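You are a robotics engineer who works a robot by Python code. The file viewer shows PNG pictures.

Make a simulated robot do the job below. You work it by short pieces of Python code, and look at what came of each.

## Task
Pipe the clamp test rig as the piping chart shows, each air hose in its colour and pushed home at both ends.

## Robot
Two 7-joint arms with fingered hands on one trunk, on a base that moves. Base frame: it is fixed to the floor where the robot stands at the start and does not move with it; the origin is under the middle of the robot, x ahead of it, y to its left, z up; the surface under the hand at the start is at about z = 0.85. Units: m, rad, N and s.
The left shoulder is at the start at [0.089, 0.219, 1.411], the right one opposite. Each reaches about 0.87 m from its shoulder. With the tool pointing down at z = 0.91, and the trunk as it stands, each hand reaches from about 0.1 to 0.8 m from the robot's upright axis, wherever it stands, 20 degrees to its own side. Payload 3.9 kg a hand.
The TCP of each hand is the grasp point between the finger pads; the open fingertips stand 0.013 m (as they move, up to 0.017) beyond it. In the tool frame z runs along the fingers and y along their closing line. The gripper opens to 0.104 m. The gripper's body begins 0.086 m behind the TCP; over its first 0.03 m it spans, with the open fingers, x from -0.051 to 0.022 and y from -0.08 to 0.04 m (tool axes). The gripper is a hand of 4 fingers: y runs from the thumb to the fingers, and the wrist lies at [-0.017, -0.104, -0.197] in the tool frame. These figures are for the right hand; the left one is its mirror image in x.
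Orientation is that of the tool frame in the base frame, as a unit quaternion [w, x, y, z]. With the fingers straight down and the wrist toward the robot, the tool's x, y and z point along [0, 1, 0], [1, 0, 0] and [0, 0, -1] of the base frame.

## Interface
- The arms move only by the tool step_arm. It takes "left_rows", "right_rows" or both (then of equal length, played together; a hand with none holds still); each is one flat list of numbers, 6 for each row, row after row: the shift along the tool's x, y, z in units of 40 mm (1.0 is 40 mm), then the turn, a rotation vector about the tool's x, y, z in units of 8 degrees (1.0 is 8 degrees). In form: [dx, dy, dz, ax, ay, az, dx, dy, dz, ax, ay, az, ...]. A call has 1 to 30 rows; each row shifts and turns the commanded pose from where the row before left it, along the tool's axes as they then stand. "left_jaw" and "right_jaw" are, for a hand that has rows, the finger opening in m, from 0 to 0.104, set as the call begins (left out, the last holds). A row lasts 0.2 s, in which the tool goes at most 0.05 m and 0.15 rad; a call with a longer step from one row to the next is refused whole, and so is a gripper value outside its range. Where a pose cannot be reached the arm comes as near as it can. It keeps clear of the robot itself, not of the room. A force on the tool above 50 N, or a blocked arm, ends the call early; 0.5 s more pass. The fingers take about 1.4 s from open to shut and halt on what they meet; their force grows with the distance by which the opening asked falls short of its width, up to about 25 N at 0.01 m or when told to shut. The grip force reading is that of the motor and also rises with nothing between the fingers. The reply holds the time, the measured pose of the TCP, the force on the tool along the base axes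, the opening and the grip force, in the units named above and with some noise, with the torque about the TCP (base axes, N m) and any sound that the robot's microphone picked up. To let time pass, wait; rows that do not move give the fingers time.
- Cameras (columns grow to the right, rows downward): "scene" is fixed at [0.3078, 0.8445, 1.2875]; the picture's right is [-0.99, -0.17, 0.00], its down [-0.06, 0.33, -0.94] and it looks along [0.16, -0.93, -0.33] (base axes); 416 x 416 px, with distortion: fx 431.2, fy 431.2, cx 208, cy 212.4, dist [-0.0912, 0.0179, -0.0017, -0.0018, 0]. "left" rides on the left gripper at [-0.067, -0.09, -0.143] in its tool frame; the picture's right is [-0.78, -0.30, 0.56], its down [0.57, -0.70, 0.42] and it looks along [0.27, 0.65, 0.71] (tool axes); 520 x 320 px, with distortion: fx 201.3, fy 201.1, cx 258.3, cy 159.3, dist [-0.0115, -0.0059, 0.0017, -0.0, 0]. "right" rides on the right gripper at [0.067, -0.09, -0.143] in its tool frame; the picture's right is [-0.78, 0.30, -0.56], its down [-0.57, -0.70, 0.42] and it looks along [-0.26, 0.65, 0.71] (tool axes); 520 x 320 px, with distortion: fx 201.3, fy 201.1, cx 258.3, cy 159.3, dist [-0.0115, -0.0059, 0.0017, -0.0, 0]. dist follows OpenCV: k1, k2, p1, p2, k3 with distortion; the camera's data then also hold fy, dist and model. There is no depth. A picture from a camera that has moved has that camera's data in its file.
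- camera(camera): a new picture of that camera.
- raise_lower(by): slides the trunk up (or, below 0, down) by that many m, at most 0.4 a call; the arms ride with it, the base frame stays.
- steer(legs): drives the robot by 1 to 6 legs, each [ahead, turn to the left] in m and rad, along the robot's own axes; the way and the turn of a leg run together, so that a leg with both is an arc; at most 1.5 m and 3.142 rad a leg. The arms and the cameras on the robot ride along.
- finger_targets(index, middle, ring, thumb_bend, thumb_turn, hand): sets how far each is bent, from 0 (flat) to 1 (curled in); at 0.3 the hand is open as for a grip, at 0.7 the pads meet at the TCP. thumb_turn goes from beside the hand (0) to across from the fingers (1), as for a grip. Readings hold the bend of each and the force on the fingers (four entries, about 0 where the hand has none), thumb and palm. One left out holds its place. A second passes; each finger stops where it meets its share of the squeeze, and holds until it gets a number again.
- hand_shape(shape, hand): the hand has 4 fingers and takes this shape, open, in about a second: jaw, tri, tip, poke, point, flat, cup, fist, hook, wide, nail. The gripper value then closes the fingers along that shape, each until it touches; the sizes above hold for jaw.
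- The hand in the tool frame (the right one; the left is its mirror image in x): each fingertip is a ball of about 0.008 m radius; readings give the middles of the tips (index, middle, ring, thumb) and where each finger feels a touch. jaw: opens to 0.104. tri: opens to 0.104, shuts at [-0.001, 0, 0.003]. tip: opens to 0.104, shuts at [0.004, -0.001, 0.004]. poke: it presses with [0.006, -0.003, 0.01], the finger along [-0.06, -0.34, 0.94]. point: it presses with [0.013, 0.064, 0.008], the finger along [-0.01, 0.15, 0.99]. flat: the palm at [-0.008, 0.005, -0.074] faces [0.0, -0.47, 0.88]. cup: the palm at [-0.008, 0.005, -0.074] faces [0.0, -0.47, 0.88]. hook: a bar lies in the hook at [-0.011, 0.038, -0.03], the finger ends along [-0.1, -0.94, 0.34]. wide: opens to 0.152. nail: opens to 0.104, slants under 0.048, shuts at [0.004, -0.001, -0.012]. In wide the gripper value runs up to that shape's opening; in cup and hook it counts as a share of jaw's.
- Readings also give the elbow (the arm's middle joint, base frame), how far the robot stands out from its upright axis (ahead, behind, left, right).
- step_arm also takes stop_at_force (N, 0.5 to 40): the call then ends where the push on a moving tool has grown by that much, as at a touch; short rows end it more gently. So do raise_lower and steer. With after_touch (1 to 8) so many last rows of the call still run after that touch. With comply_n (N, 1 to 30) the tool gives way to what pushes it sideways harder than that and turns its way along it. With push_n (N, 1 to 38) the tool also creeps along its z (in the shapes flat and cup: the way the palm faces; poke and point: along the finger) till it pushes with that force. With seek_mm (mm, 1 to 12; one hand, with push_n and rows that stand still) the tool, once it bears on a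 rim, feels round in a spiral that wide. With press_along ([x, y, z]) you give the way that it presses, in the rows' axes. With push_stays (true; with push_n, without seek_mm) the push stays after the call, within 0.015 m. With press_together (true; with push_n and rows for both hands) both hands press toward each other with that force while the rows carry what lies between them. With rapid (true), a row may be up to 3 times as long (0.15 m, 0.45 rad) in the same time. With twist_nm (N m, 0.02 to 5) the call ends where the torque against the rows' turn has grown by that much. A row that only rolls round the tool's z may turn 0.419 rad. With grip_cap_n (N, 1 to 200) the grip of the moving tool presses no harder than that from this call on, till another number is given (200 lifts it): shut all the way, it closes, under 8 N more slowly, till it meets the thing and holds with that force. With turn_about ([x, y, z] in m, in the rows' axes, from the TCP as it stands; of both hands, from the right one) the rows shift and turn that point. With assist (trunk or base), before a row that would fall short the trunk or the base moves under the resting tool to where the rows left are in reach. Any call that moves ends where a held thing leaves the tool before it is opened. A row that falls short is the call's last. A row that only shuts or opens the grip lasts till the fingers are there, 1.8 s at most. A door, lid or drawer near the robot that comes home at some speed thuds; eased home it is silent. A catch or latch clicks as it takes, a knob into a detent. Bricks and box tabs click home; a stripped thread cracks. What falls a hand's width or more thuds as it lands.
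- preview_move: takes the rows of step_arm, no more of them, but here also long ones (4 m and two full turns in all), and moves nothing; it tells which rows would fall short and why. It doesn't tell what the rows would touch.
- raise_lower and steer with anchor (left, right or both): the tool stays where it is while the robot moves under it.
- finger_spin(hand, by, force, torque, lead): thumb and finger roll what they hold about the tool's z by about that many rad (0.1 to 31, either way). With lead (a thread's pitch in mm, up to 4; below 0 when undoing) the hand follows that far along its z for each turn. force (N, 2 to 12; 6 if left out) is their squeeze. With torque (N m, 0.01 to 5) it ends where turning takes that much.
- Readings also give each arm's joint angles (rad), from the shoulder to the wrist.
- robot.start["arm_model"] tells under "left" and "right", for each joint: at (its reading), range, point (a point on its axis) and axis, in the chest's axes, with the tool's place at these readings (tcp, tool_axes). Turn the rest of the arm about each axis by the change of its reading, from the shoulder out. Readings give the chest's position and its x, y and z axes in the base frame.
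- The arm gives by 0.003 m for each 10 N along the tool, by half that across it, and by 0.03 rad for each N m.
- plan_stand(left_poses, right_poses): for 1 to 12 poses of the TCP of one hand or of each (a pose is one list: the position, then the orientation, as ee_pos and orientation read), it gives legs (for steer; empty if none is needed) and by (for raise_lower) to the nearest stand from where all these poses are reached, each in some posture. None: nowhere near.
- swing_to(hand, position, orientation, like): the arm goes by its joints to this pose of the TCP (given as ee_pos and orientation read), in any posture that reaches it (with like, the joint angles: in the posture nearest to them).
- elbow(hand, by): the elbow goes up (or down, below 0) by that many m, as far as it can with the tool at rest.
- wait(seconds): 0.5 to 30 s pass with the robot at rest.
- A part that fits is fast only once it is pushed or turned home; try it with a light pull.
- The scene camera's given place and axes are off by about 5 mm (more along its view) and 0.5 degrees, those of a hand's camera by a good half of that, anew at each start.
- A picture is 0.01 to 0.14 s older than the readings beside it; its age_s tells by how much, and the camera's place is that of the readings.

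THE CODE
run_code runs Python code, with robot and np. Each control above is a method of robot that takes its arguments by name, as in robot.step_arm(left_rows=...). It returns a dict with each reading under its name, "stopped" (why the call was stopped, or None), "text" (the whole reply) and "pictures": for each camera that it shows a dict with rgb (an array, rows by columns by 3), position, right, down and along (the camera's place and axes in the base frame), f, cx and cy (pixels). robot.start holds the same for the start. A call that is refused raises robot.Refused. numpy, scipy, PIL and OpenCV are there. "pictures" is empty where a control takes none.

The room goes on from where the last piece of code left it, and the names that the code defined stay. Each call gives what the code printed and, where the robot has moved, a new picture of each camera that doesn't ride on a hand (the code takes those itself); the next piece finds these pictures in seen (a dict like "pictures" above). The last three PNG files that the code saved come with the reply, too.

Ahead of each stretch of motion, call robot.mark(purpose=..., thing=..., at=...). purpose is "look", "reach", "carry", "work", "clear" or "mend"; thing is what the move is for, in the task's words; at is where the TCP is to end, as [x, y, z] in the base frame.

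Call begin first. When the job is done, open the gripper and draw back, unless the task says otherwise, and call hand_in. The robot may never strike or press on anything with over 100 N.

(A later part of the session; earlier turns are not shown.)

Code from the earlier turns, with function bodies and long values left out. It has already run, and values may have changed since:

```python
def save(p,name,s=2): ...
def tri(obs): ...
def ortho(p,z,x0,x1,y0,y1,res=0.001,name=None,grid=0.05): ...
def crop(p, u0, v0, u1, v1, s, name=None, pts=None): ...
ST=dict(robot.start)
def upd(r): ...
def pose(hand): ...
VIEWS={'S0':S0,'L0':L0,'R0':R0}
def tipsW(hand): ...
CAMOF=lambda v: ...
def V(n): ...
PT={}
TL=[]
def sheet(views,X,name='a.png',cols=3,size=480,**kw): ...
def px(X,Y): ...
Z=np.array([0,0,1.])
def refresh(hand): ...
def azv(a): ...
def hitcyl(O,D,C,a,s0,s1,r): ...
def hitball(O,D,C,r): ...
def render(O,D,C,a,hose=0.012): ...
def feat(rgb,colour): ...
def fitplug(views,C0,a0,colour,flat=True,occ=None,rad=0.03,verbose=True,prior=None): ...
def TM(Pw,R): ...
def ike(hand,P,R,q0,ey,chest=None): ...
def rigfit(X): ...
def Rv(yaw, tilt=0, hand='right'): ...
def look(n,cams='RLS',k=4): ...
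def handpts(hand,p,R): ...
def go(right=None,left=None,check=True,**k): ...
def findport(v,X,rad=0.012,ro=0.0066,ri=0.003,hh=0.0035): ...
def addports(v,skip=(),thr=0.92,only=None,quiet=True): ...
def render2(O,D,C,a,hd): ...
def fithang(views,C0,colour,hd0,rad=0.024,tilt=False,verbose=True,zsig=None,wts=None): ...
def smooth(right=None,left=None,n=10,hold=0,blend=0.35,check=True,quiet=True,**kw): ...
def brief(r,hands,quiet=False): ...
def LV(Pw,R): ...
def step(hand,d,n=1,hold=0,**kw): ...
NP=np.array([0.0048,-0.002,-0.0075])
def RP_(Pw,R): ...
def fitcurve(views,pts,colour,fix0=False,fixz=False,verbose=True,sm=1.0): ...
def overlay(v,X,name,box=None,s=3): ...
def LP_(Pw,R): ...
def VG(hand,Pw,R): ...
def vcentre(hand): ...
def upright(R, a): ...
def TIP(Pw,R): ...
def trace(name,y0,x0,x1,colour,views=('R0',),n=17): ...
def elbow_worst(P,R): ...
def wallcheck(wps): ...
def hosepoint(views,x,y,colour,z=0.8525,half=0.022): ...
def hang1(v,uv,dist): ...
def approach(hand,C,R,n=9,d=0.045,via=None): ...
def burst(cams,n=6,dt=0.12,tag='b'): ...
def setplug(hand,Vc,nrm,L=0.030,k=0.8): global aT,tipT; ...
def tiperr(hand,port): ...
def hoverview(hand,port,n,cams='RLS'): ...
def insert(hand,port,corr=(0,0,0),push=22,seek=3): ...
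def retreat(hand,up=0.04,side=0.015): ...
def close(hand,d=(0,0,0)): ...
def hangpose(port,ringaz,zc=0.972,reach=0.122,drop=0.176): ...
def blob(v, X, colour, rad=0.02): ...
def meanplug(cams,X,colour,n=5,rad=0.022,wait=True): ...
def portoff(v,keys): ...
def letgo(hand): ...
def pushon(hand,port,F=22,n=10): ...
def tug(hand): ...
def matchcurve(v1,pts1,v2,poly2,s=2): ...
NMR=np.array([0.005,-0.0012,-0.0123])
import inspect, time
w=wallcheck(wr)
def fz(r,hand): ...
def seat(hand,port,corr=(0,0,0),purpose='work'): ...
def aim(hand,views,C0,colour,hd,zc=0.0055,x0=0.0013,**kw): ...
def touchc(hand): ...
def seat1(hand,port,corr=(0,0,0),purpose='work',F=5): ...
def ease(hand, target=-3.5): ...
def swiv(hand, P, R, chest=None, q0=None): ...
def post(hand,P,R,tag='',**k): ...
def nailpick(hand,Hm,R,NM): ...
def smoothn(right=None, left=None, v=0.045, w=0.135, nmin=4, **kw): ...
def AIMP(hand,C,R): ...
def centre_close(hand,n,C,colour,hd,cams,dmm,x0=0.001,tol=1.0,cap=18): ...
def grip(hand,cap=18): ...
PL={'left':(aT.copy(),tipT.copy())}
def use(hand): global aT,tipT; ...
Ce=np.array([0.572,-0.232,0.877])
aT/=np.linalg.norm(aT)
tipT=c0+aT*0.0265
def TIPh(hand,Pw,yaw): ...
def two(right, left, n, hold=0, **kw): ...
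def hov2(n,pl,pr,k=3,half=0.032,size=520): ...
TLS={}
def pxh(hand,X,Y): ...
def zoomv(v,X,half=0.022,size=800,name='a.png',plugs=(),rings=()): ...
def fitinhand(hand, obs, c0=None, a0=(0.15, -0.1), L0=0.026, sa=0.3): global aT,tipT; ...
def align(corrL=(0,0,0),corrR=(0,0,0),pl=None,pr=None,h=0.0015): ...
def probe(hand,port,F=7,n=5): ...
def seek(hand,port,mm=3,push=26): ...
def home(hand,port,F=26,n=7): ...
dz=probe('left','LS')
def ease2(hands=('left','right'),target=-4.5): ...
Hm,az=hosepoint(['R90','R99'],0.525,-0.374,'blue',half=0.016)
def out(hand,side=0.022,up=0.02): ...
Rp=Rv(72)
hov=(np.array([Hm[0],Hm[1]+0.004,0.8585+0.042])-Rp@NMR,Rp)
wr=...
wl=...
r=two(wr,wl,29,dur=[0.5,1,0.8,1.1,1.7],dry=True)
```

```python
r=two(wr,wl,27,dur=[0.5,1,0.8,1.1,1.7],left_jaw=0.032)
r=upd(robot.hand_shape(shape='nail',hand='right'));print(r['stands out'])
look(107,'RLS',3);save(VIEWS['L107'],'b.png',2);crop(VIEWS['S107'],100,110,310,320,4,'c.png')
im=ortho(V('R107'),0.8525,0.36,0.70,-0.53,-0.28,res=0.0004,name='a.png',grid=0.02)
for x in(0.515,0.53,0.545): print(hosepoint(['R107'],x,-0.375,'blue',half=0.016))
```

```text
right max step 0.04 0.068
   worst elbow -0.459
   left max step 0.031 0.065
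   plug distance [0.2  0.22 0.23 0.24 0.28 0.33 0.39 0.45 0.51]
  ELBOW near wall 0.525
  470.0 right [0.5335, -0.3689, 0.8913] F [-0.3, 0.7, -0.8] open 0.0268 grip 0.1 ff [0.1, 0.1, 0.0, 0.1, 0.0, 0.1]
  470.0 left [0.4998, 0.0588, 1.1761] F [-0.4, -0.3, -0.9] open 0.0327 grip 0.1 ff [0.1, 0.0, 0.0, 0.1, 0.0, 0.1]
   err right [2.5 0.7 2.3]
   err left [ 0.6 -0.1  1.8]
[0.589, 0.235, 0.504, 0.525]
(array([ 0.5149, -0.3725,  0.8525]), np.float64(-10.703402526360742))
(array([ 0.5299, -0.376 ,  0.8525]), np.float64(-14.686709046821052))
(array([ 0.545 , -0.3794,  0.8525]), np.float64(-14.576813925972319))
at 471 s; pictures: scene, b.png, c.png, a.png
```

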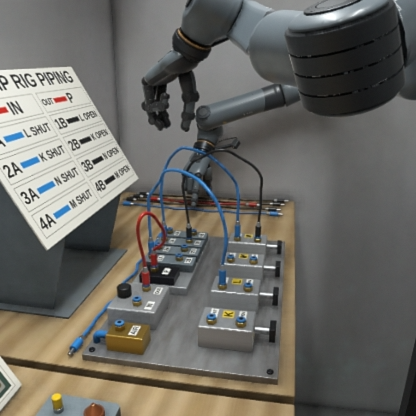

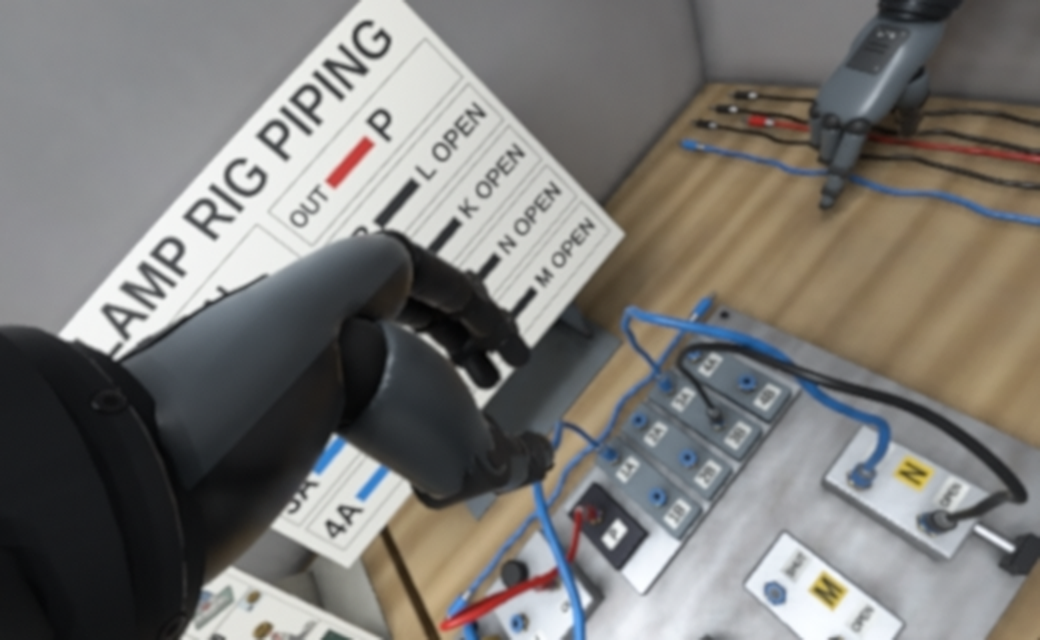

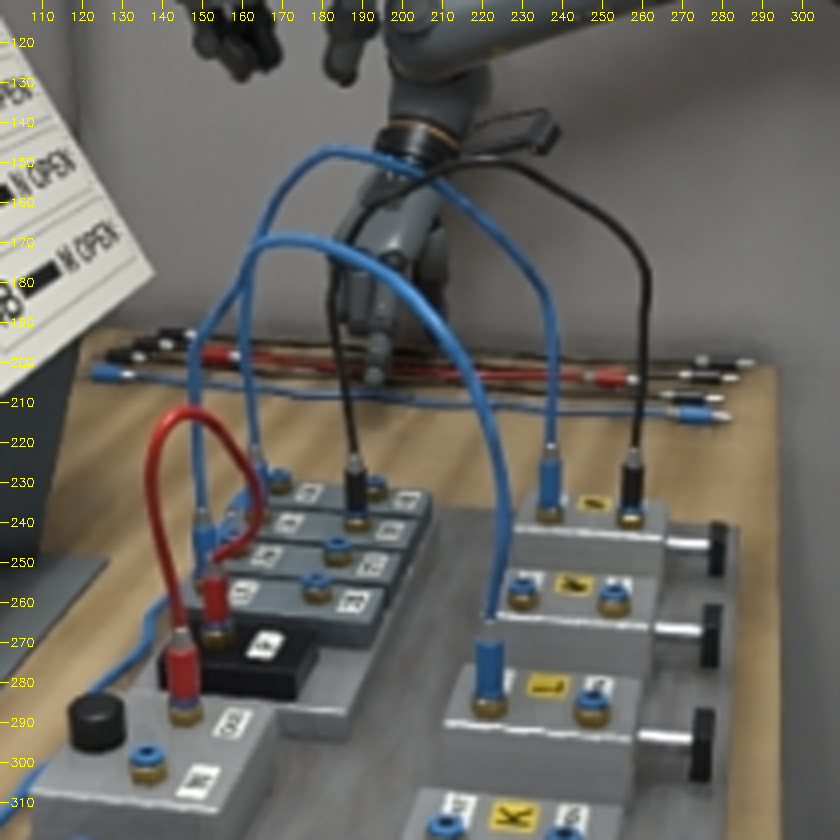

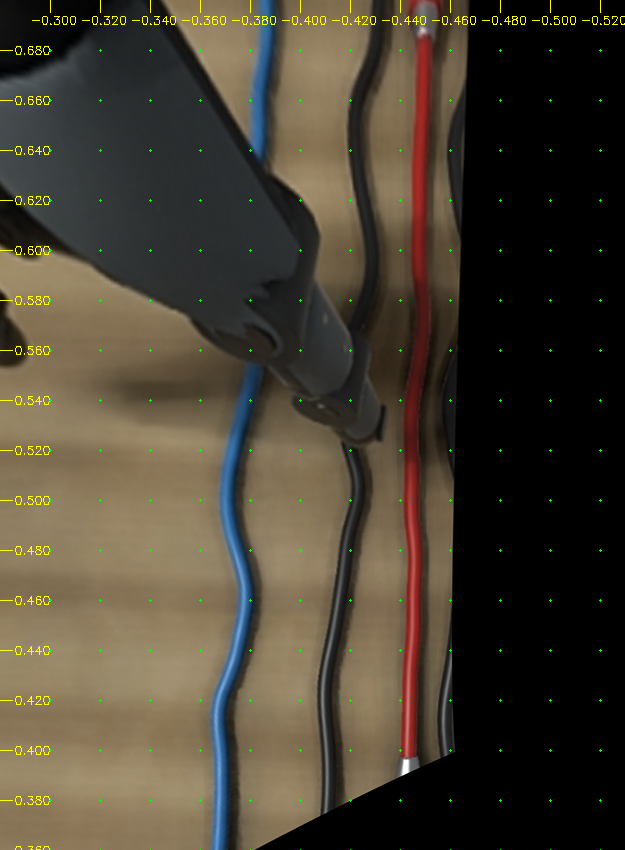

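```python
def nailpick(hand,Hm,R,NM,n=4):
    smooth(**{hand:[(Hm+Z*0.002-R@NM,R)],hand+'_jaw':0.014},n=n,check=False)
    r=upd(robot.step_arm(**{hand+'_rows':[0]*6*2},push_n=3));refresh(hand);brief(r,(hand,));T=tipsW(hand)[[0,3]];print('  tips',T.round(4).tolist(),'off',((T.mean(0)-Hm)*1000).round(1))
    r=upd(robot.step_arm(**{hand+'_rows':[0]*6*3,hand+'_jaw':0.0},push_n=3,grip_cap_n=5));refresh(hand);brief(r,(hand,))
    tp=np.array(r[hand+'_fingertips']);print('  tip gap',(tp[0]-tp[3]).round(4))
Hm=np.array([0.535,-0.3772,0.8585]);Rp=Rv(65)
robot.mark(purpose='reach',thing='blue hose for 2A to K SHUT',at=[float(x) for x in Hm-Rp@NMR])
nailpick('right',Hm,Rp,NMR,n=8)
robot.mark(purpose='carry',thing='blue hose for 2A to K SHUT',at=[0.50,-0.28,1.15])
r=step('right',[0,0.006,0.032],n=4)
look(108,'RL',1);P,R=pose('right');sheet(['R108','L108'],P+R@NP,size=450,half=0.08,gain=1.3)
```

```text
ELBOW near wall 0.535
  ELBOW near wall 0.535
  474.3 right [0.5406, -0.3764, 0.8468] F [0.7, -0.7, -0.1] open 0.0145 grip 0.0 ff [0.0, 0.0, 0.0, 0.0, 0.1, 0.0]
  tips [[0.5389, -0.3628, 0.8577], [0.5316, -0.3928, 0.8583]] off [ 0.3 -0.6 -0.5]
  ELBOW near wall 0.535
  476.2 right [0.54, -0.3773, 0.8468] F [-0.1, 0.6, 3.5] open 0.0002 grip 5.2 ff [0.1, 0.1, 0.0, 0.0, 2.4, 0.0]
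  tip gap [0.0073 0.0145 0.0003]
  ELBOW near wall 0.527
  477.5 right [0.5404, -0.372, 0.8769] F [0.5, -0.1, -1.0] open 0.0002 grip 4.9 ff [0.0, 0.1, 0.0, 0.0, 0.1, 0.0]
at 478 s; pictures: scene, a.png
```

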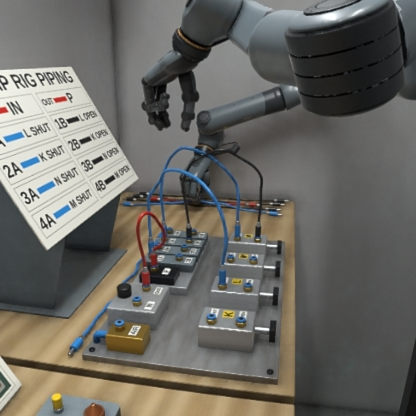

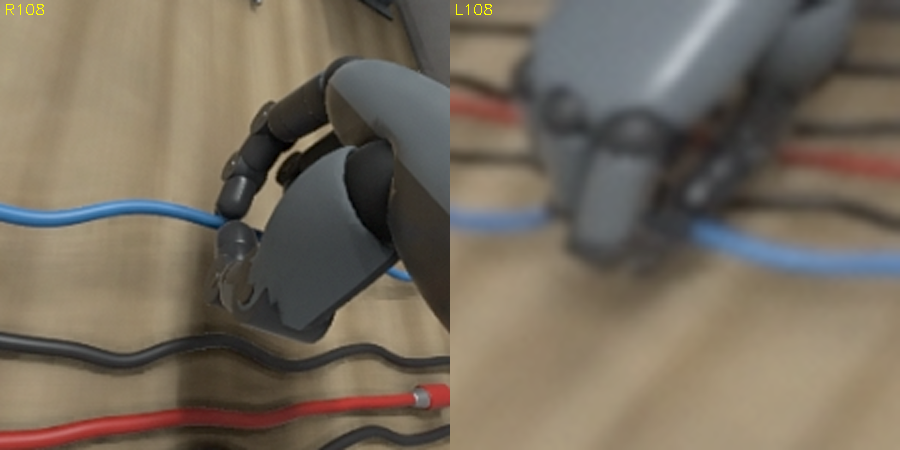

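```python
wr=[RP_([0.548,-0.32,1.03],Rv(78)),RP_([0.505,-0.275,1.16],Rv(123))];w=wallcheck(wr);assert w>-0.463
wl=[VG('left',[0.545,-0.10,1.15],Rv(-17,-6,'left'))]
smoothn(right=wr,left=wl,v=0.036,w=0.11,hold=3);print(ST['stands out'])
look(109,'RLS',1);P,R=pose('right');Ce=P+R@NP+azv(57)*0.122-Z*0.187
sheet(['R109','L109','S109'],Ce,size=450,half=0.07,gain=1.3,rings=[Ce]);print(Ce)
```

```text
worst elbow y -0.464 wrist y -0.471 reach 0.522 0.599
Traceback (most recent call last):
  File "code165", line 1, in <module>
    wr=[RP_([0.548,-0.32,1.03],Rv(78)),RP_([0.505,-0.275,1.16],Rv(123))];w=wallcheck(wr);assert w>-0.463
                                                                                                ^^^^^^^^
AssertionError
at 478 s; pictures: none, as the robot has not moved
```

```python
wr=[RP_([0.555,-0.312,1.03],Rv(82)),RP_([0.51,-0.27,1.16],Rv(125))];w=wallcheck(wr);assert w>-0.463
wl=[VG('left',[0.545,-0.10,1.15],Rv(-17,-6,'left'))]
smoothn(right=wr,left=wl,v=0.036,w=0.11,hold=3);print(ST['stands out'])
look(109,'RLS',1);P,R=pose('right');Ce=P+R@NP+azv(58)*0.122-Z*0.187
sheet(['R109','L109','S109'],Ce,size=450,half=0.07,gain=1.3,rings=[Ce]);print(Ce)
```

```text
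worst elbow y -0.455 wrist y -0.47 reach 0.528 0.599
  rows 23
  ELBOW near wall 0.523
[0.643, 0.235, 0.345, 0.523]
[ 0.576  -0.1663  0.974 ]
at 484 s; pictures: scene, a.png
```

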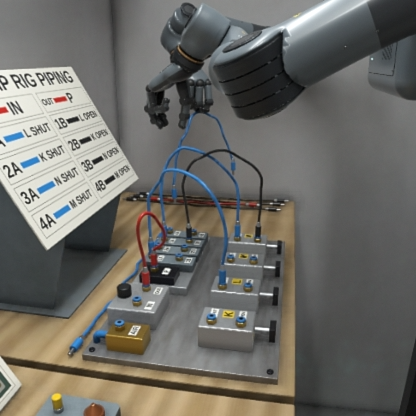

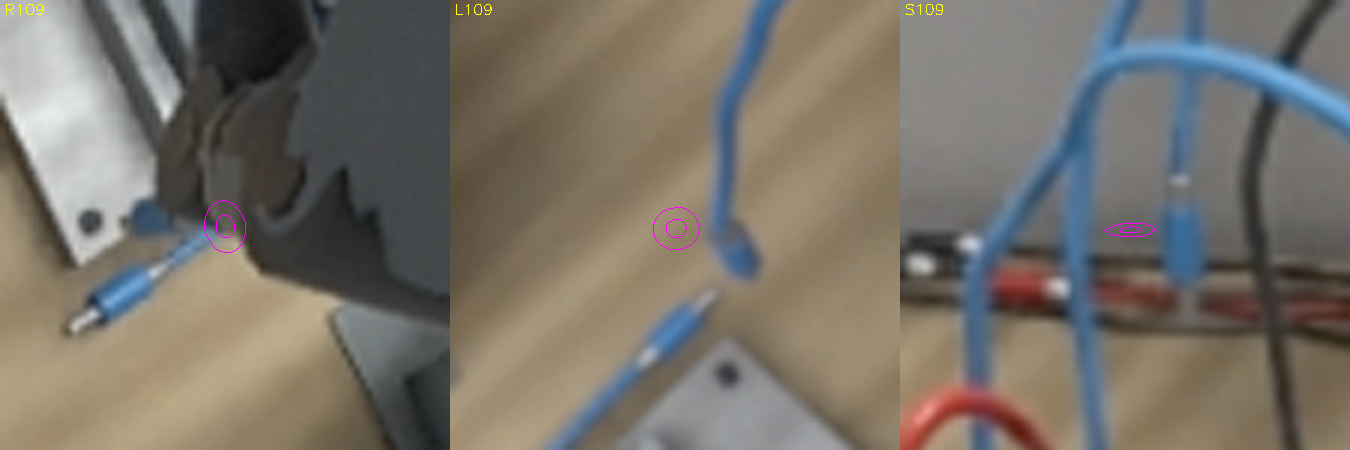

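```python
C,e=tri([px(738,258)[::-1][::-1] and (V('L109'),px(738,258)[1]),(V('S109'),px(1184,246)[1])]);print(C,e)
C=meanplug('LS',C,'blue',n=6,rad=0.025,wait=False)
def comeround(hand,C,R,thing):
    m=1 if hand=='left' else -1;s=m*R[:,0]
    w=[AIMP(hand,C+s*0.036+Z*0.07,R),AIMP(hand,C+s*0.026+Z*0.008,R),AIMP(hand,C,R)]
    robot.mark(purpose='reach',thing=thing,at=[float(x) for x in w[-1][0]]);smoothn(**{hand:w},v=0.035,hold=2)
assert np.linalg.norm(C-[0.56,-0.175,0.97])<0.02
comeround('left',C+[0,0.001,-0.001],Rv(-20,-8,'left'),'hanging blue plug for K SHUT')
C,a,dmm=centre_close('left',110,C,'blue',[-0.1,-0.25,0.95],'LS',None);print(dmm)
```

```text
[ 0.5588 -0.1726  0.9671] [array([-0.9, -0.6]), array([0.6, 0.2])]
  L [[334.8, 191.7], [334.9, 192.3], [335.0, 192.8], [334.6, 193.2], [334.1, 192.6], [333.9, 192.4]]
  S [[169.8, 192.0], [170.0, 192.0], [170.1, 192.0], [169.9, 191.9], [169.5, 191.8], [169.1, 191.8]]
mean [ 0.572  -0.1813  0.9674] [array([-0.9, -0.6]), array([0.6, 0.2])]
  rows 13
  ELBOW near wall 0.523
hang [ 0.5804 -0.1845  0.9673] [ 0.0464 -0.0107 -0.9989] [ 0.14 -0.25  0.96] cost 141.9
  in hand [-1.1 10.1  4.8] axis [0.14 0.05 0.99] shift (tool) [-2.4  9.6 -0.7]
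[ 8.1958 -5.3899  1.0819]
at 491 s; pictures: scene, a.png
```

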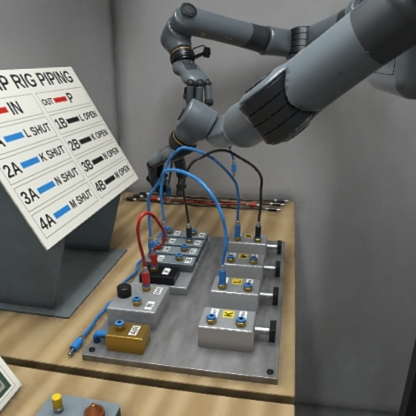

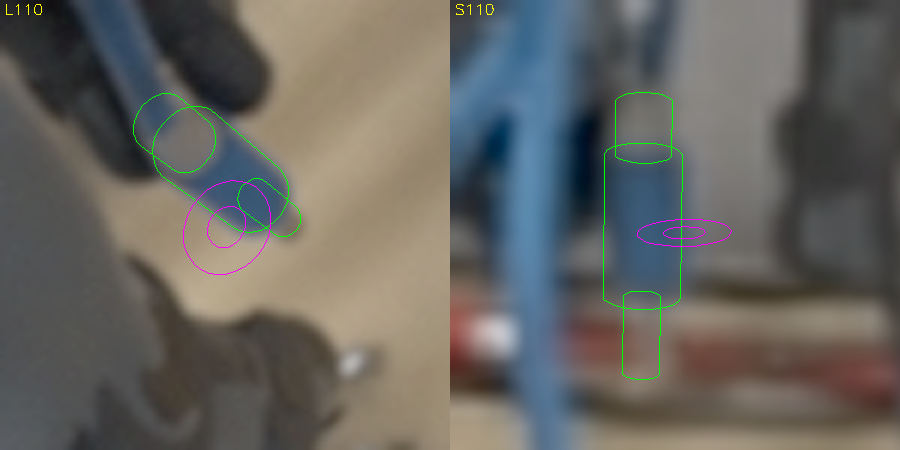

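```python
def burstaim(hand,cams,C,colour,hd,n=8,dt=0.07,x0=0.001):
    # average picture pairs over a swing
    for i in range(n):
        for c in cams: VIEWS[f'{c}b{i}']=robot.camera(camera=CAMOF(c))['pictures'][CAMOF(c)]
        time.sleep(dt)
    P,R=refresh(hand);o=[]
    for i in range(n):
        Ci,a=fithang([f'{c}b{i}' for c in cams],C,colour,hd,verbose=False);o.append(R.T@(Ci-P))
    o=np.array(o);print((o*1000).round(1).T);c=o.mean(0);m=1 if hand=='left' else -1
    d=c-np.array([m*x0+(-R.T@Z)[0]*0.002,0.0005,0.0055]);print('  mean',(c*1000).round(1),'shift (tool)',(d*1000).round(1));return P+R@c,R@d*1000
C,dmm=burstaim('left','LS',C+[-0.005,0.002,0],'blue',[0.05,-0.25,0.96])
```

```text
[[-2.3 -2.2 -2.4 -1.9 -2.3 -2.3 -2.4 -2.4]
 [ 9.5  9.5  9.2 10.1  9.5  9.4  9.2  9.6]
 [ 4.6  4.9  4.5  5.4  4.8  4.7  4.5  4.9]]
  mean [-2.3  9.5  4.8] shift (tool) [-3.6  9.  -0.7]
at 491 s; pictures: none, as the robot has not moved
```

```python
P,R=pose('left');dm=R@np.array([-3.2,7.5,-0.5])
C,a,dmm=centre_close('left',111,C,'blue',[0.05,-0.25,0.96],'LS',dm);print(dmm)
```

```text
ELBOW near wall 0.523
  492.2 left [0.5773, -0.1843, 0.9725] F [0.0, 0.2, 1.0] open 0.0328 grip 0.1 ff [0.0, 0.0, 0.0, 0.0, 0.1, 0.0]
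hang [ 0.5804 -0.1867  0.9673] [ 0.0278  0.0076 -0.9996] [ 0.19 -0.23  0.95] cost 128.0
  in hand [0.8 4.  6.1] axis [0.16 0.02 0.99] shift (tool) [-0.5  3.5  0.6]
  ELBOW near wall 0.523
  494.3 left [0.5773, -0.1845, 0.9722] F [-0.4, 0.4, 0.5] open 0.0042 grip 18.0 ff [11.0, 8.9, 0.0, 0.0, 15.2, 0.0]
  tips [[-0.0076, 0.0109, 0.004], [0.0107, 0.0065, 0.0021], [-0.0002, -0.0095, 0.0025]] touch [[-0.0046, 0.0075, 0.0026], [0.0057, 0.0039, 0.0043], None, [0.0001, -0.0037, 0.0026]]
None
at 494 s; pictures: scene, a.png
```

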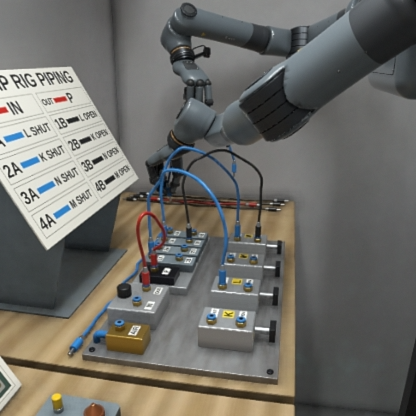

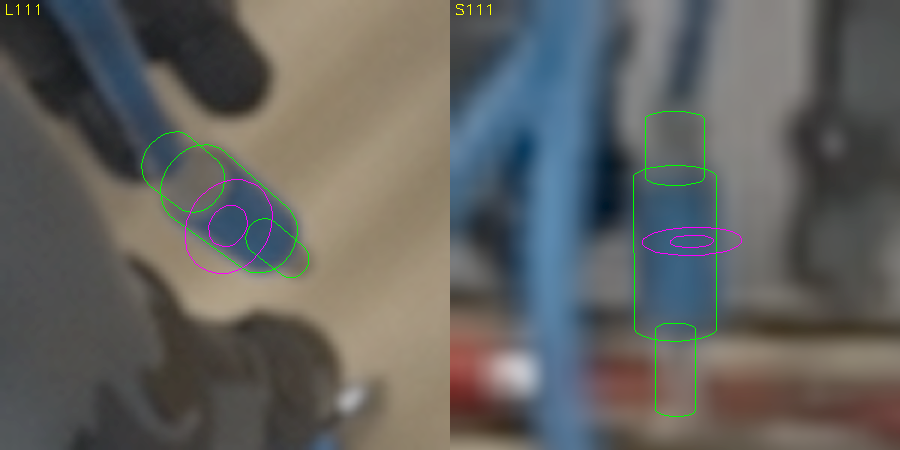

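```python
c0=touchc('left');a=np.array([0.15,-0.06,1]);a/=np.linalg.norm(a);PL['left']=(a,c0+a*0.027)
def handover(thing,zl=1.165,zr=1.10):
    wl=[VG('left',[0.565,-0.145,1.07],Rv(-19,-4,'left')),VG('left',[0.528,-0.088,zl],Rv(-20,0,'left'))]
    wr=[RP_([0.508,-0.255,(1.16+zr)/2],Rv(127,5)),RP_([0.508,-0.222,zr],Rv(128,10))];assert wallcheck(wr)>-0.463
    robot.mark(purpose='carry',thing=thing+', hung from the left hand',at=[float(x) for x in wl[-1][0]])
    r=smoothn(right=wr,left=wl,v=0.04,hold=0,quiet=False);assert not r['stopped']
    robot.mark(purpose='clear',thing='middle of the '+thing,at=[0.535,-0.315,1.05])
    r=upd(robot.step_arm(right_rows=[0]*6,right_jaw=0.022))
    wr=[RP_([0.508,-0.258,zr+0.012],Rv(124,5)),RP_([0.54,-0.32,1.05],Rv(98,0))];assert wallcheck(wr)>-0.463
    smoothn(right=wr,v=0.04)
    r=upd(robot.hand_shape(shape='tri',hand='right'));brief(r,('left',))
handover('blue hose')
look(112,'RLS',1);save(VIEWS['L112'],'b.png',2);crop(VIEWS['S112'],100,80,310,270,4,'c.png');
```

```text
worst elbow y -0.452 wrist y -0.34 reach 0.507 0.528
  rows 12
  ELBOW near wall 0.522
  497.1 right [0.5115, -0.215, 1.0934] F [-0.6, 0.6, 0.0] open 0.0002 grip 5.2 ff [0.1, 0.0, 0.0, 0.0, 0.1, 0.0]
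  497.1 left [0.5279, -0.0888, 1.1674] F [-0.4, -0.2, -0.5] open 0.0034 grip 18.1 ff [12.3, 10.6, 0.0, 0.1, 17.1, 0.0]
  worst elbow y -0.454 wrist y -0.418 reach 0.507 0.562
  rows 9
  ELBOW near wall 0.523
  ELBOW near wall 0.523
  501.6 left [0.5278, -0.0889, 1.1672] F [0.1, 0.2, 0.0] open 0.0028 grip 17.8 ff [13.6, 8.6, 0.0, 0.0, 13.9, 0.0]
at 502 s; pictures: scene, b.png, c.png
```

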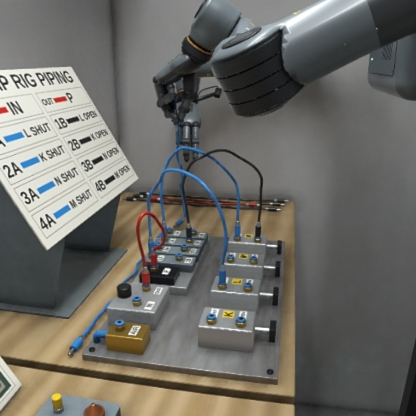

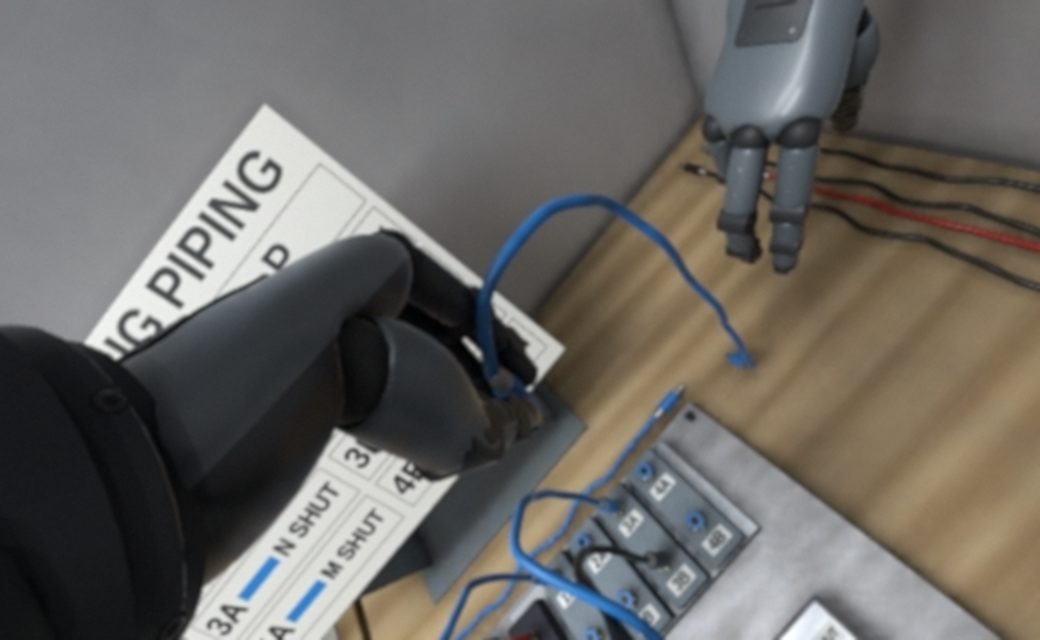

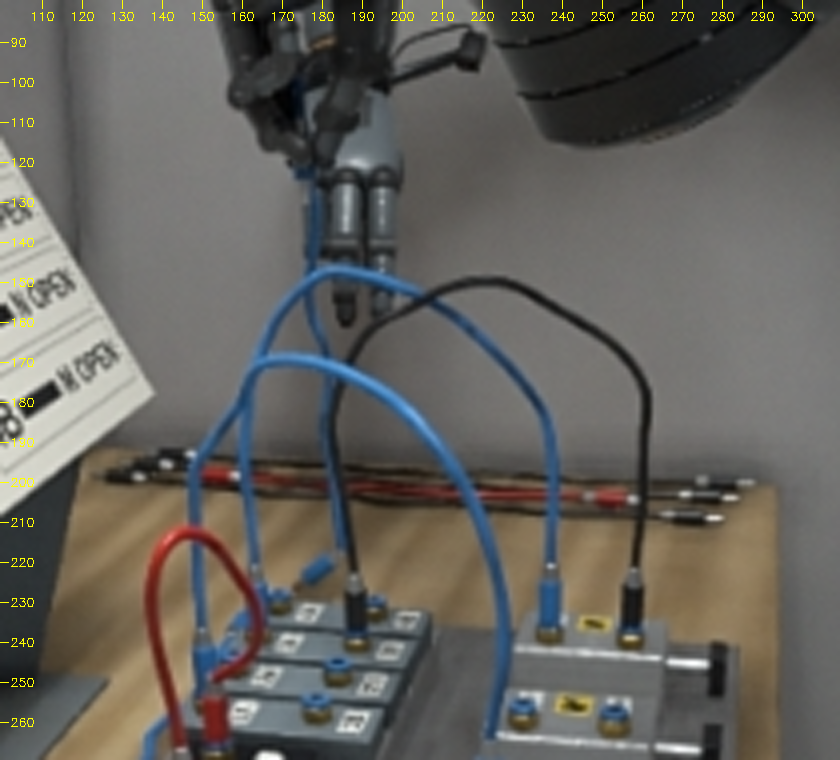

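```python
Jn,e=tri([(V('L112'),np.array([748,358])/2-0.25),(V('S112'),np.array([184,218.3]))]);print(Jn,e)
assert 0.85<Jn[2]<0.895
def standplug(Jn,thing,n,dx=0.0):
    P,R=refresh('left');wl=[(P+[dx,0,0.899-Jn[2]],R)]
    RR=Rv(25,-16);Ce=np.array([Jn[0]+dx,Jn[1],0.877])
    wr=[VG('right',[Ce[0]+0.025,-0.32,0.975],Rv(62,-7)),AIMP('right',Ce-RR[:,0]*0.05+Z*0.03,RR)];assert wallcheck(wr)>-0.47
    robot.mark(purpose='reach',thing=thing,at=[float(x) for x in wr[-1][0]])
    smoothn(right=wr,left=wl,v=0.04,hold=1,right_jaw=0.032);look(n,'RS',1)
    return Ce,RR
Ce,RR=standplug(Jn,'hanging blue plug for 2A',113,dx=0.012)
C,a=fithang(['R113','S113'],Ce,'blue',[0,0.05,1],tilt=True,rad=0.03)
sheet(['R113','S113'],Ce,size=450,half=0.05,gain=1.3,plugs=[(C,a)])
```

```text
[ 0.5503 -0.2288  0.8803] [array([0.9, 0.5]), array([-0.7, -0.2])]
  worst elbow y -0.451 wrist y -0.43 reach 0.561 0.583
  rows 20
hang [ 0.5906 -0.217   0.8528] [ 0.6288  0.4368 -0.6432] [0.82 0.49 0.28] cost 110.3
at 509 s; pictures: scene, a.png
```

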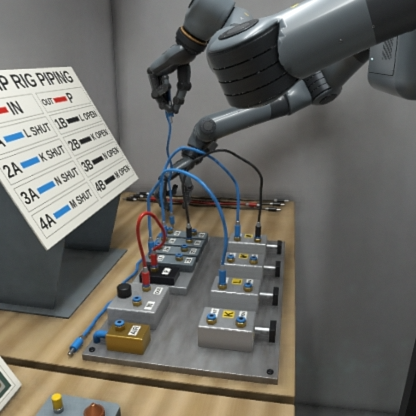

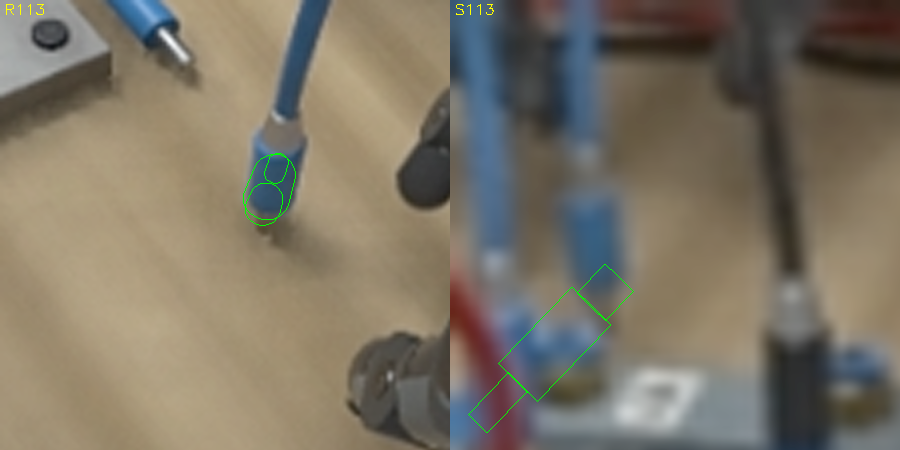

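```python
look(114,'RS',1)
C,e=tri([(V('R113'),px(276,178)[1]),(V('S113'),px(595,240)[1])]);print(C,e)
C,a=fithang(['R114','S114'],C,'blue',[0.05,0.05,1],tilt=True,rad=0.016,zsig=1.0)
sheet(['R114','S114'],C,size=450,half=0.04,gain=1.3,plugs=[(C,a)])
```

```text
[ 0.5819 -0.2241  0.8759] [array([ 0.2, -0.2]), array([0.1, 0.1])]
hang [ 0.5831 -0.2225  0.8773] [-0.0075 -0.0691 -0.9976] [0.16 0.4  0.9 ] cost 36.1
at 510 s; pictures: a.png
```

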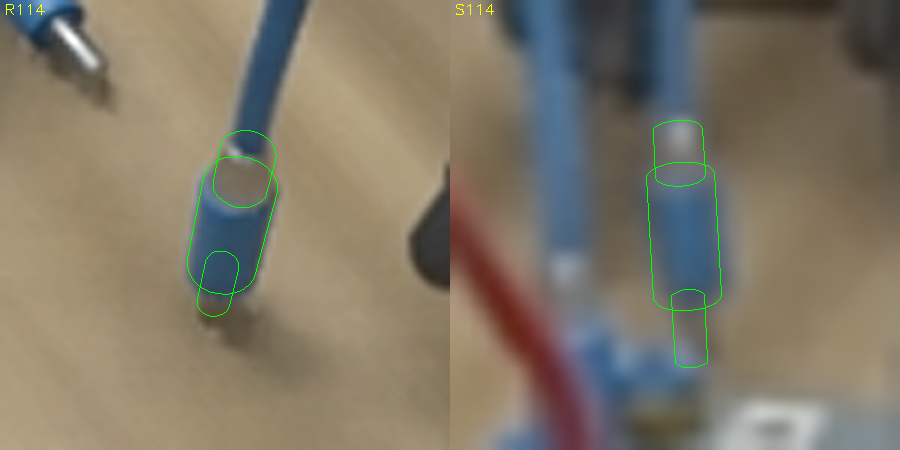

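```python
look(114,'L',1)
def palmtilt(hand,C,views,colour,yaw):
    Xh,s=fitcurve(views,[C+Z*0.021,C+Z*0.06,C+[0,0.002,0.10],C+[-0.004,0.008,0.15]],colour,fix0=True)
    p=Xh[np.argmin(abs(Xh[:,2]-C[2]-0.09))];ix=azv(yaw+(90 if hand=='right' else -90));off=(p-C)@ix
    t=-np.degrees(np.arctan((0.0262-off)/0.089));print('  hose offset at the palm',round(off*1000,1),'tilt',round(t,1));return float(np.clip(t,-19,-3))
tl=palmtilt('right',C,['R114','L114','S114'],'blue',25)
RR=Rv(25,tl);C=np.array([0.5825,-0.223,0.8762])
wr=[AIMP('right',C-RR[:,0]*0.022+Z*0.01,RR),AIMP('right',C,RR)];print(wallcheck(wr))
smoothn(right=wr,v=0.03,nmin=6,hold=2)
def aim(hand,views,C0,colour,hd,zc=0.0055,x0=0.0013,**kw):
    C,a=fithang(views,C0,colour,hd,tilt=True,rad=0.016,zsig=1.5);P,R=refresh(hand);c=R.T@(C-P);u=R.T@a;m=1 if hand=='left' else -1
    at=c+u*(0.0035-zc)/u[2];d=np.array([at[0]-m*x0,at[1]-0.0005,c[2]-zc])
    print('  in hand',(c*1000).round(1),'axis',u.round(2),'shift (tool)',(d*1000).round(1));return C,a,R@d*1000
C,a,dmm=centre_close('right',115,C,'blue',[0,0.1,1],'RS',None);print(dmm)
```

```text
[[ 0.5831 -0.2225  0.8983]
 [ 0.5836 -0.2197  0.9373]
 [ 0.585  -0.219   0.9772]
 [ 0.5771 -0.2153  1.0271]] length 0.13
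  hose offset at the palm 2.1 tilt -15.2
  worst elbow y -0.431 wrist y -0.378 reach 0.564 0.571
-0.4314754219806366
  rows 6
hang [ 0.5836 -0.2242  0.8788] [ 0.0128 -0.0334 -0.9994] [0.24 0.24 0.94] cost 43.2
  in hand [-1.8  1.   5. ] axis [-0.3   0.    0.95] shift (tool) [-0.2  0.5 -0.5]
  513.9 right [0.582, -0.2254, 0.8827] F [-0.7, -0.4, 0.0] open 0.0053 grip 18.1 ff [10.0, 9.4, 0.0, 0.0, 16.5, 0.0]
  tips [[0.0086, 0.0136, 0.0048], [-0.0114, 0.0087, 0.0039], [-0.0007, -0.0075, 0.0025]] touch [[0.0051, 0.0092, 0.0025], [-0.006, 0.0069, 0.0089], None, [-0.0003, -0.0024, 0.003]]
None
at 514 s; pictures: scene, a.png
```

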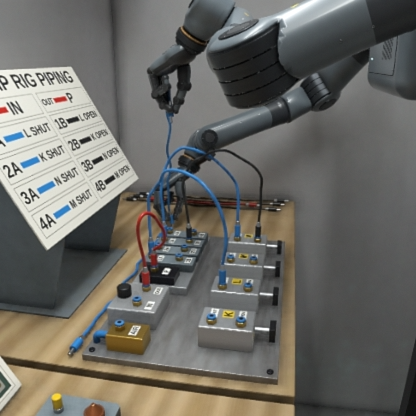

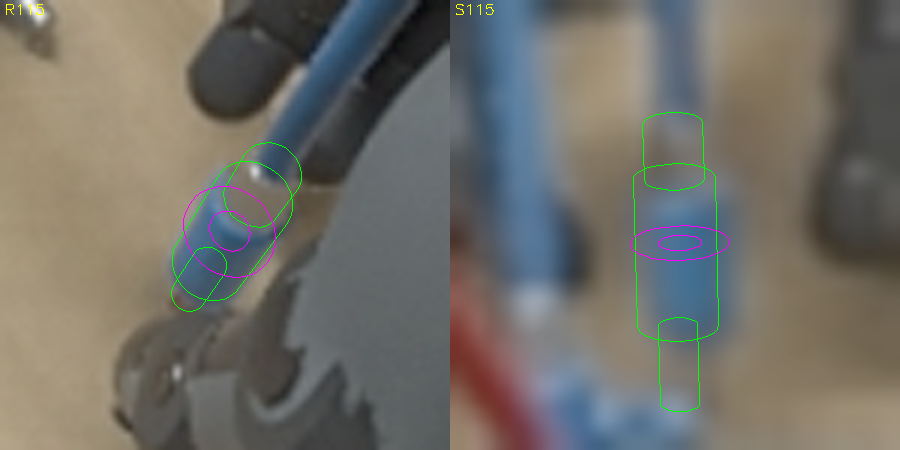

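```python
c0=touchc('right');print(c0);a=np.array([-0.28,0.0,1]);a/=np.linalg.norm(a);PL['right']=(a,c0*[1,1,0]+[0,0,0.004]+a*0.0255)
c0=touchc('left');print(c0,ST['left_finger forces']);a=np.array([0.18,-0.11,1]);a/=np.linalg.norm(a);PL['left']=(a,c0+a*0.027)
wr=[TIPh('right',[0.595,-0.195,1.04],27),TIPh('right',[0.578,-0.07,1.125],27),TIPh('right',[0.556,0.018,1.08],25),TIPh('right',PT['2A']+Z*0.008,25)]
wl=[TIPh('left',[0.515,-0.01,1.16],-24),TIPh('left',[0.478,0.14,1.14],-32),TIPh('left',[0.42,0.26,1.05],-28),TIPh('left',PT['KS']+Z*0.008,-18)]
assert wallcheck(wr)>-0.468
robot.mark(purpose='carry',thing='blue hose to 2A and K SHUT',at=[float(x) for x in wr[-1][0]])
r=two(wr,wl,28,hold=2,dur=[1.15,1,0.9,1.2])
if r is not None: hov2(116,'KS','2A');save(VIEWS['R116'],'c.png',2)
```

```text
[0.0002 0.0044 0.0048]
[-0.0001  0.0054  0.0022] [13.6, 8.7, 0.1, 0.1, 13.7, 0.1]
  worst elbow y -0.459 wrist y -0.329 reach 0.441 0.557
   right max step 0.032 0.01
   worst elbow -0.462
   left max step 0.037 0.043
   plug distance [0.33 0.29 0.24 0.24 0.23 0.25 0.28 0.3  0.31 0.31]
  520.1 right [0.5487, 0.0126, 0.9479] F [-0.5, 0.5, 1.2] open 0.0047 grip 17.9 ff [11.1, 10.0, 0.0, 0.0, 15.9, 0.1]
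  520.1 left [0.3883, 0.2852, 0.9523] F [0.0, -0.1, -0.4] open 0.0 grip 14.1 ff [12.7, 11.5, 0.0, 0.0, 11.4, 0.1]
   err right [-0.9  1.7 -0. ]
   err left [0.6 1.9 0.4]
left tip-port mm [0.9 1.9 8.4] touch centre [-0.3  6.   1.7] [12.7, 11.5, 0.0, 0.0, 11.4, 0.1]
right tip-port mm [-0.9  1.6  7.9] touch centre [-0.1  4.1  4.6] [11.1, 10.0, 0.0, 0.0, 15.9, 0.1]
at 520 s; pictures: scene, a.png, b.png, c.png
```

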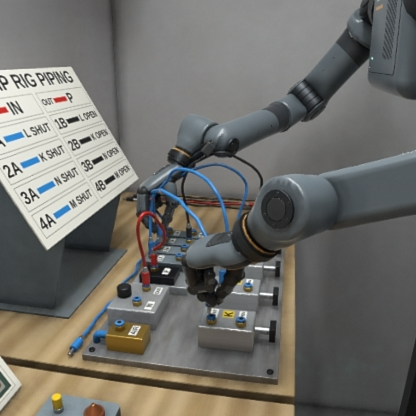

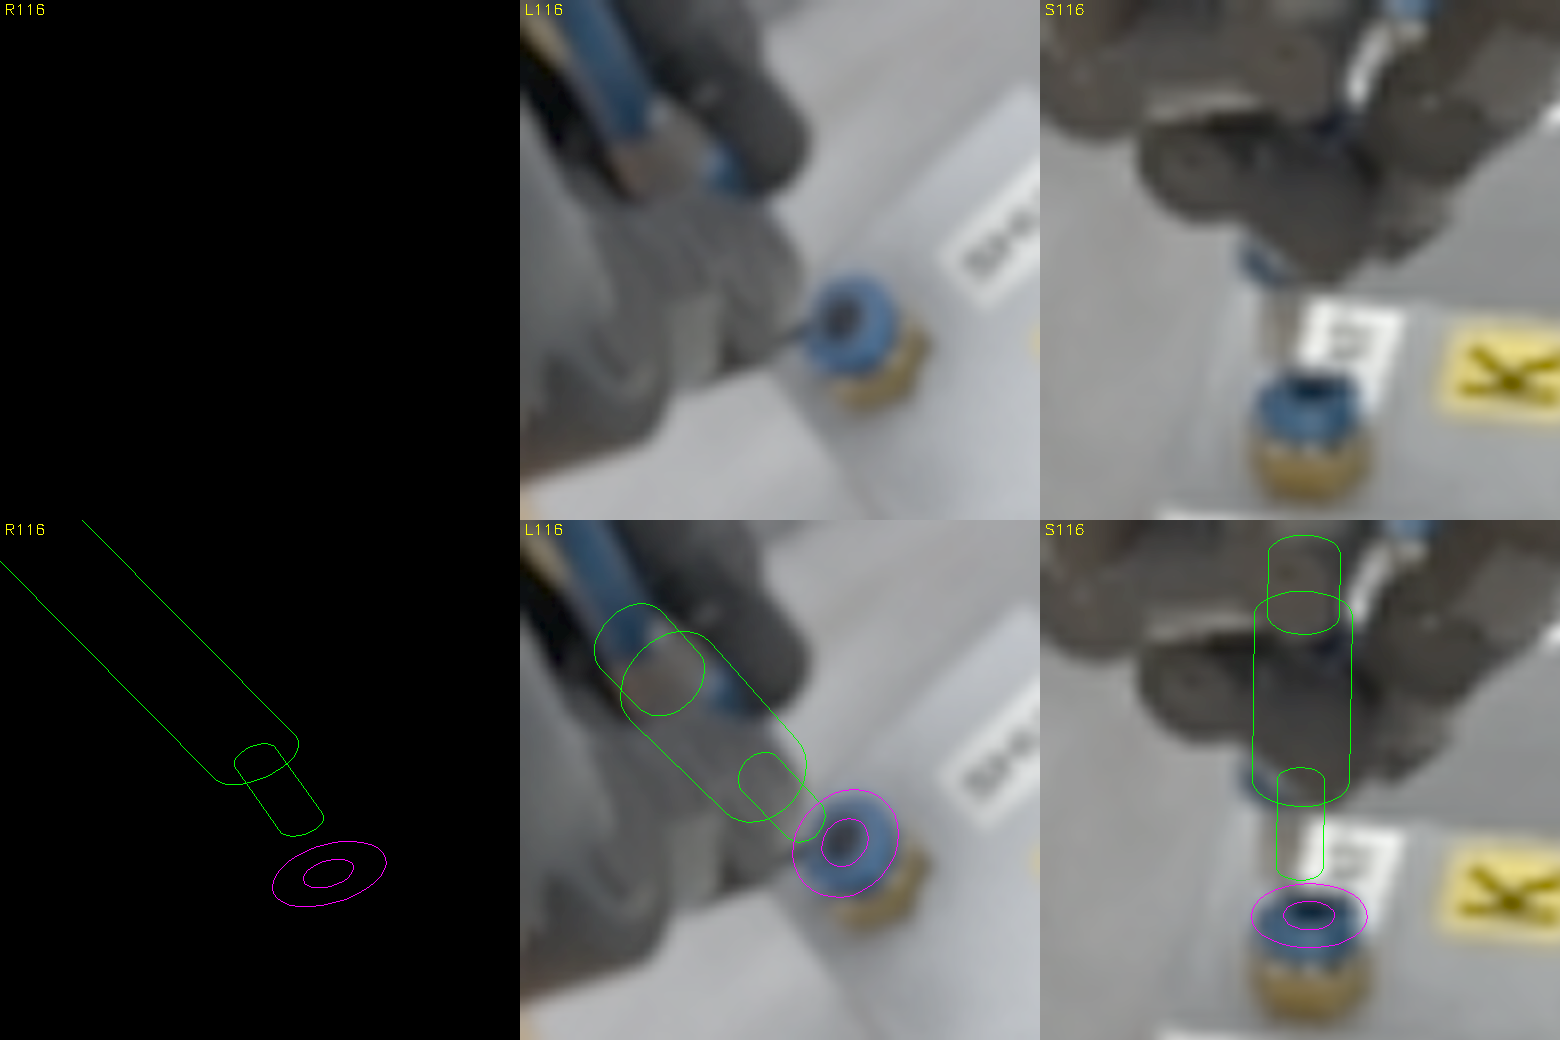

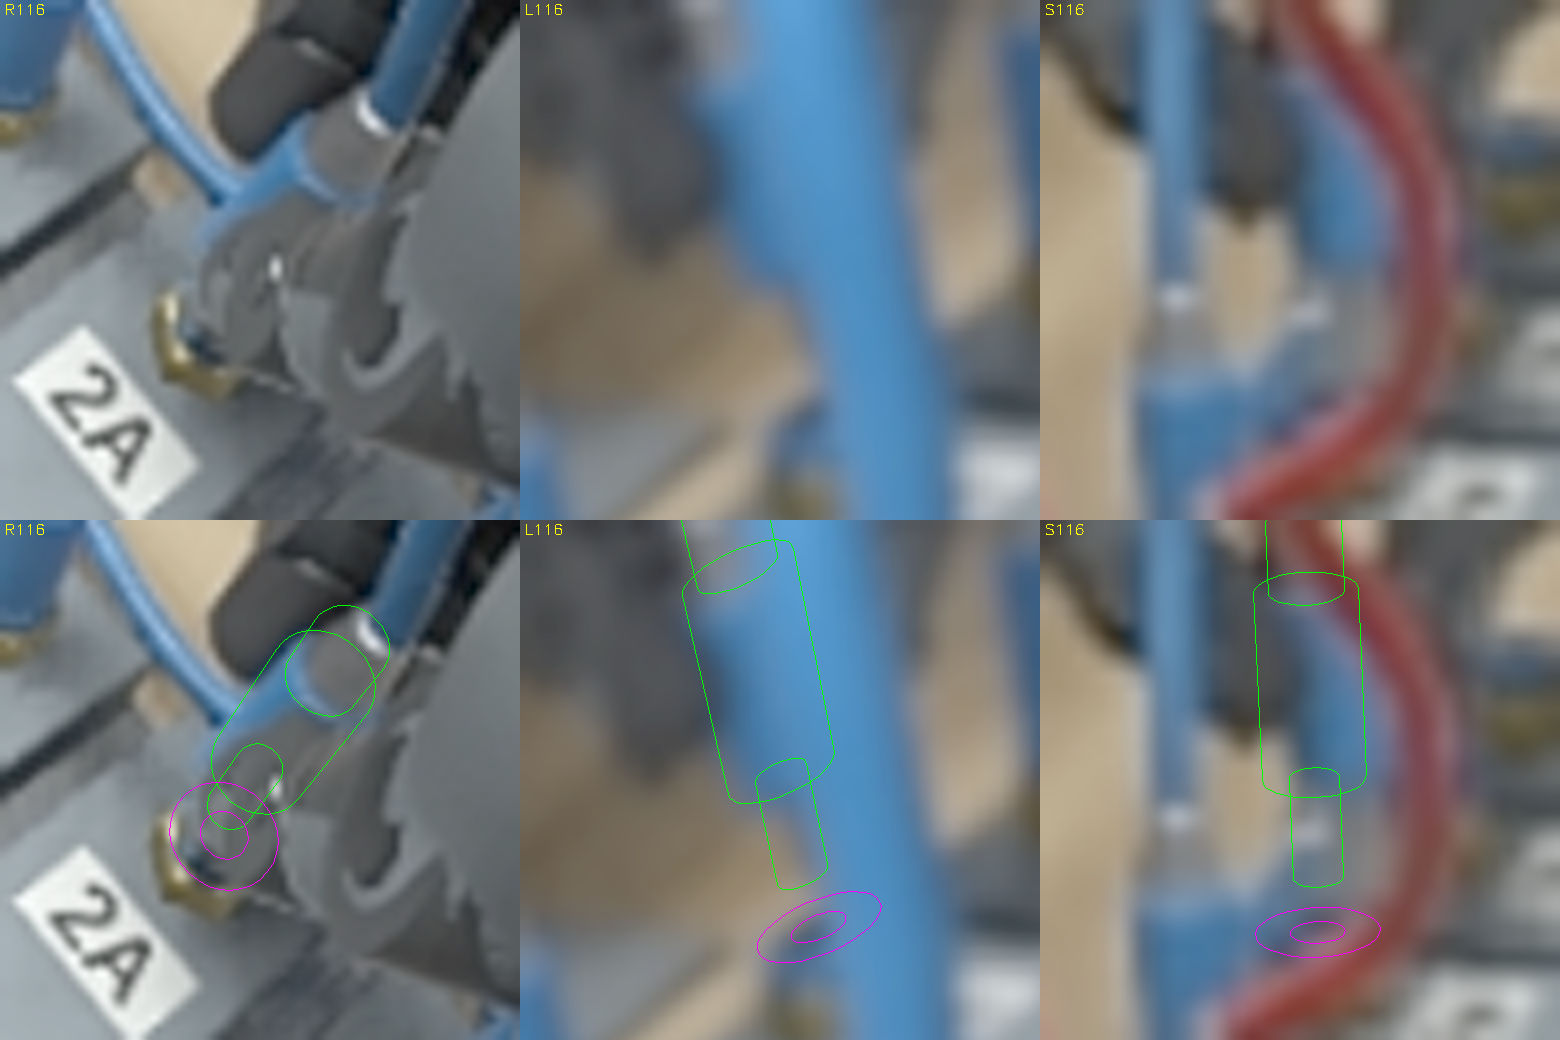

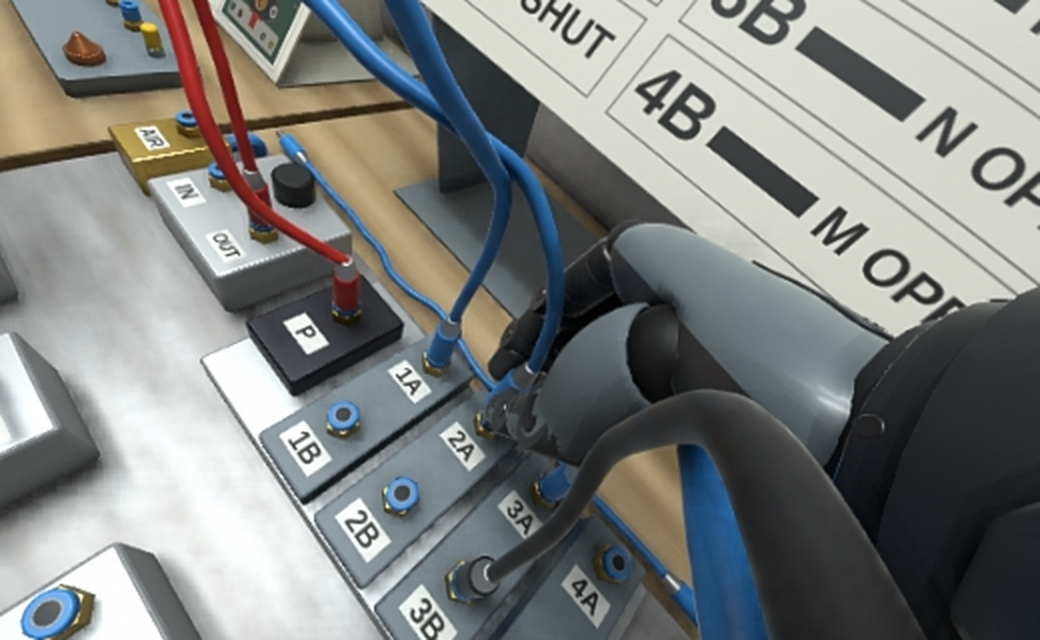

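```python
print(ST['left_fingertips'],ST['left_touch'],ST['right_fingertips'],ST['right_touch'])
look(117,'RLS',8);use('left');P,R=refresh('left');pg=[(P+R@(tipT-aT*0.025),R@aT)]
zoomv('L117',PT['KS']+Z*0.028,plugs=pg,rings=[PT['KS']],size=700,name='a.png');TLS['a']=list(TL)
zoomv('S117',PT['KS']+Z*0.018,plugs=pg,rings=[PT['KS']],size=700,half=0.026,name='b.png');TLS['b']=list(TL)
use('right');P,R=refresh('right');pg=[(P+R@(tipT-aT*0.025),R@aT)]
zoomv('R117',PT['2A']+Z*0.026,plugs=pg,rings=[PT['2A']],size=700,name='c.png');TLS['c']=list(TL)
```

```text
[[-0.0088, 0.0107, 0.0045], [0.0109, -0.0021, 0.001], [0.0302, -0.0052, -0.0642], [0.0001, -0.0049, 0.0018]] [[-0.0057, 0.0101, 0.0026], [0.0062, 0.0043, 0.0001], None, [0.0006, -0.0004, 0.0025]] [[0.0086, 0.0136, 0.0048], [-0.0121, 0.007, 0.0033], [-0.0308, -0.0046, -0.0635], [-0.0007, -0.0075, 0.0025]] [[0.0051, 0.0084, 0.003], [-0.0064, 0.0061, 0.0076], None, [-0.0003, -0.0026, 0.0031]]
at 520 s; pictures: a.png, b.png, c.png
```

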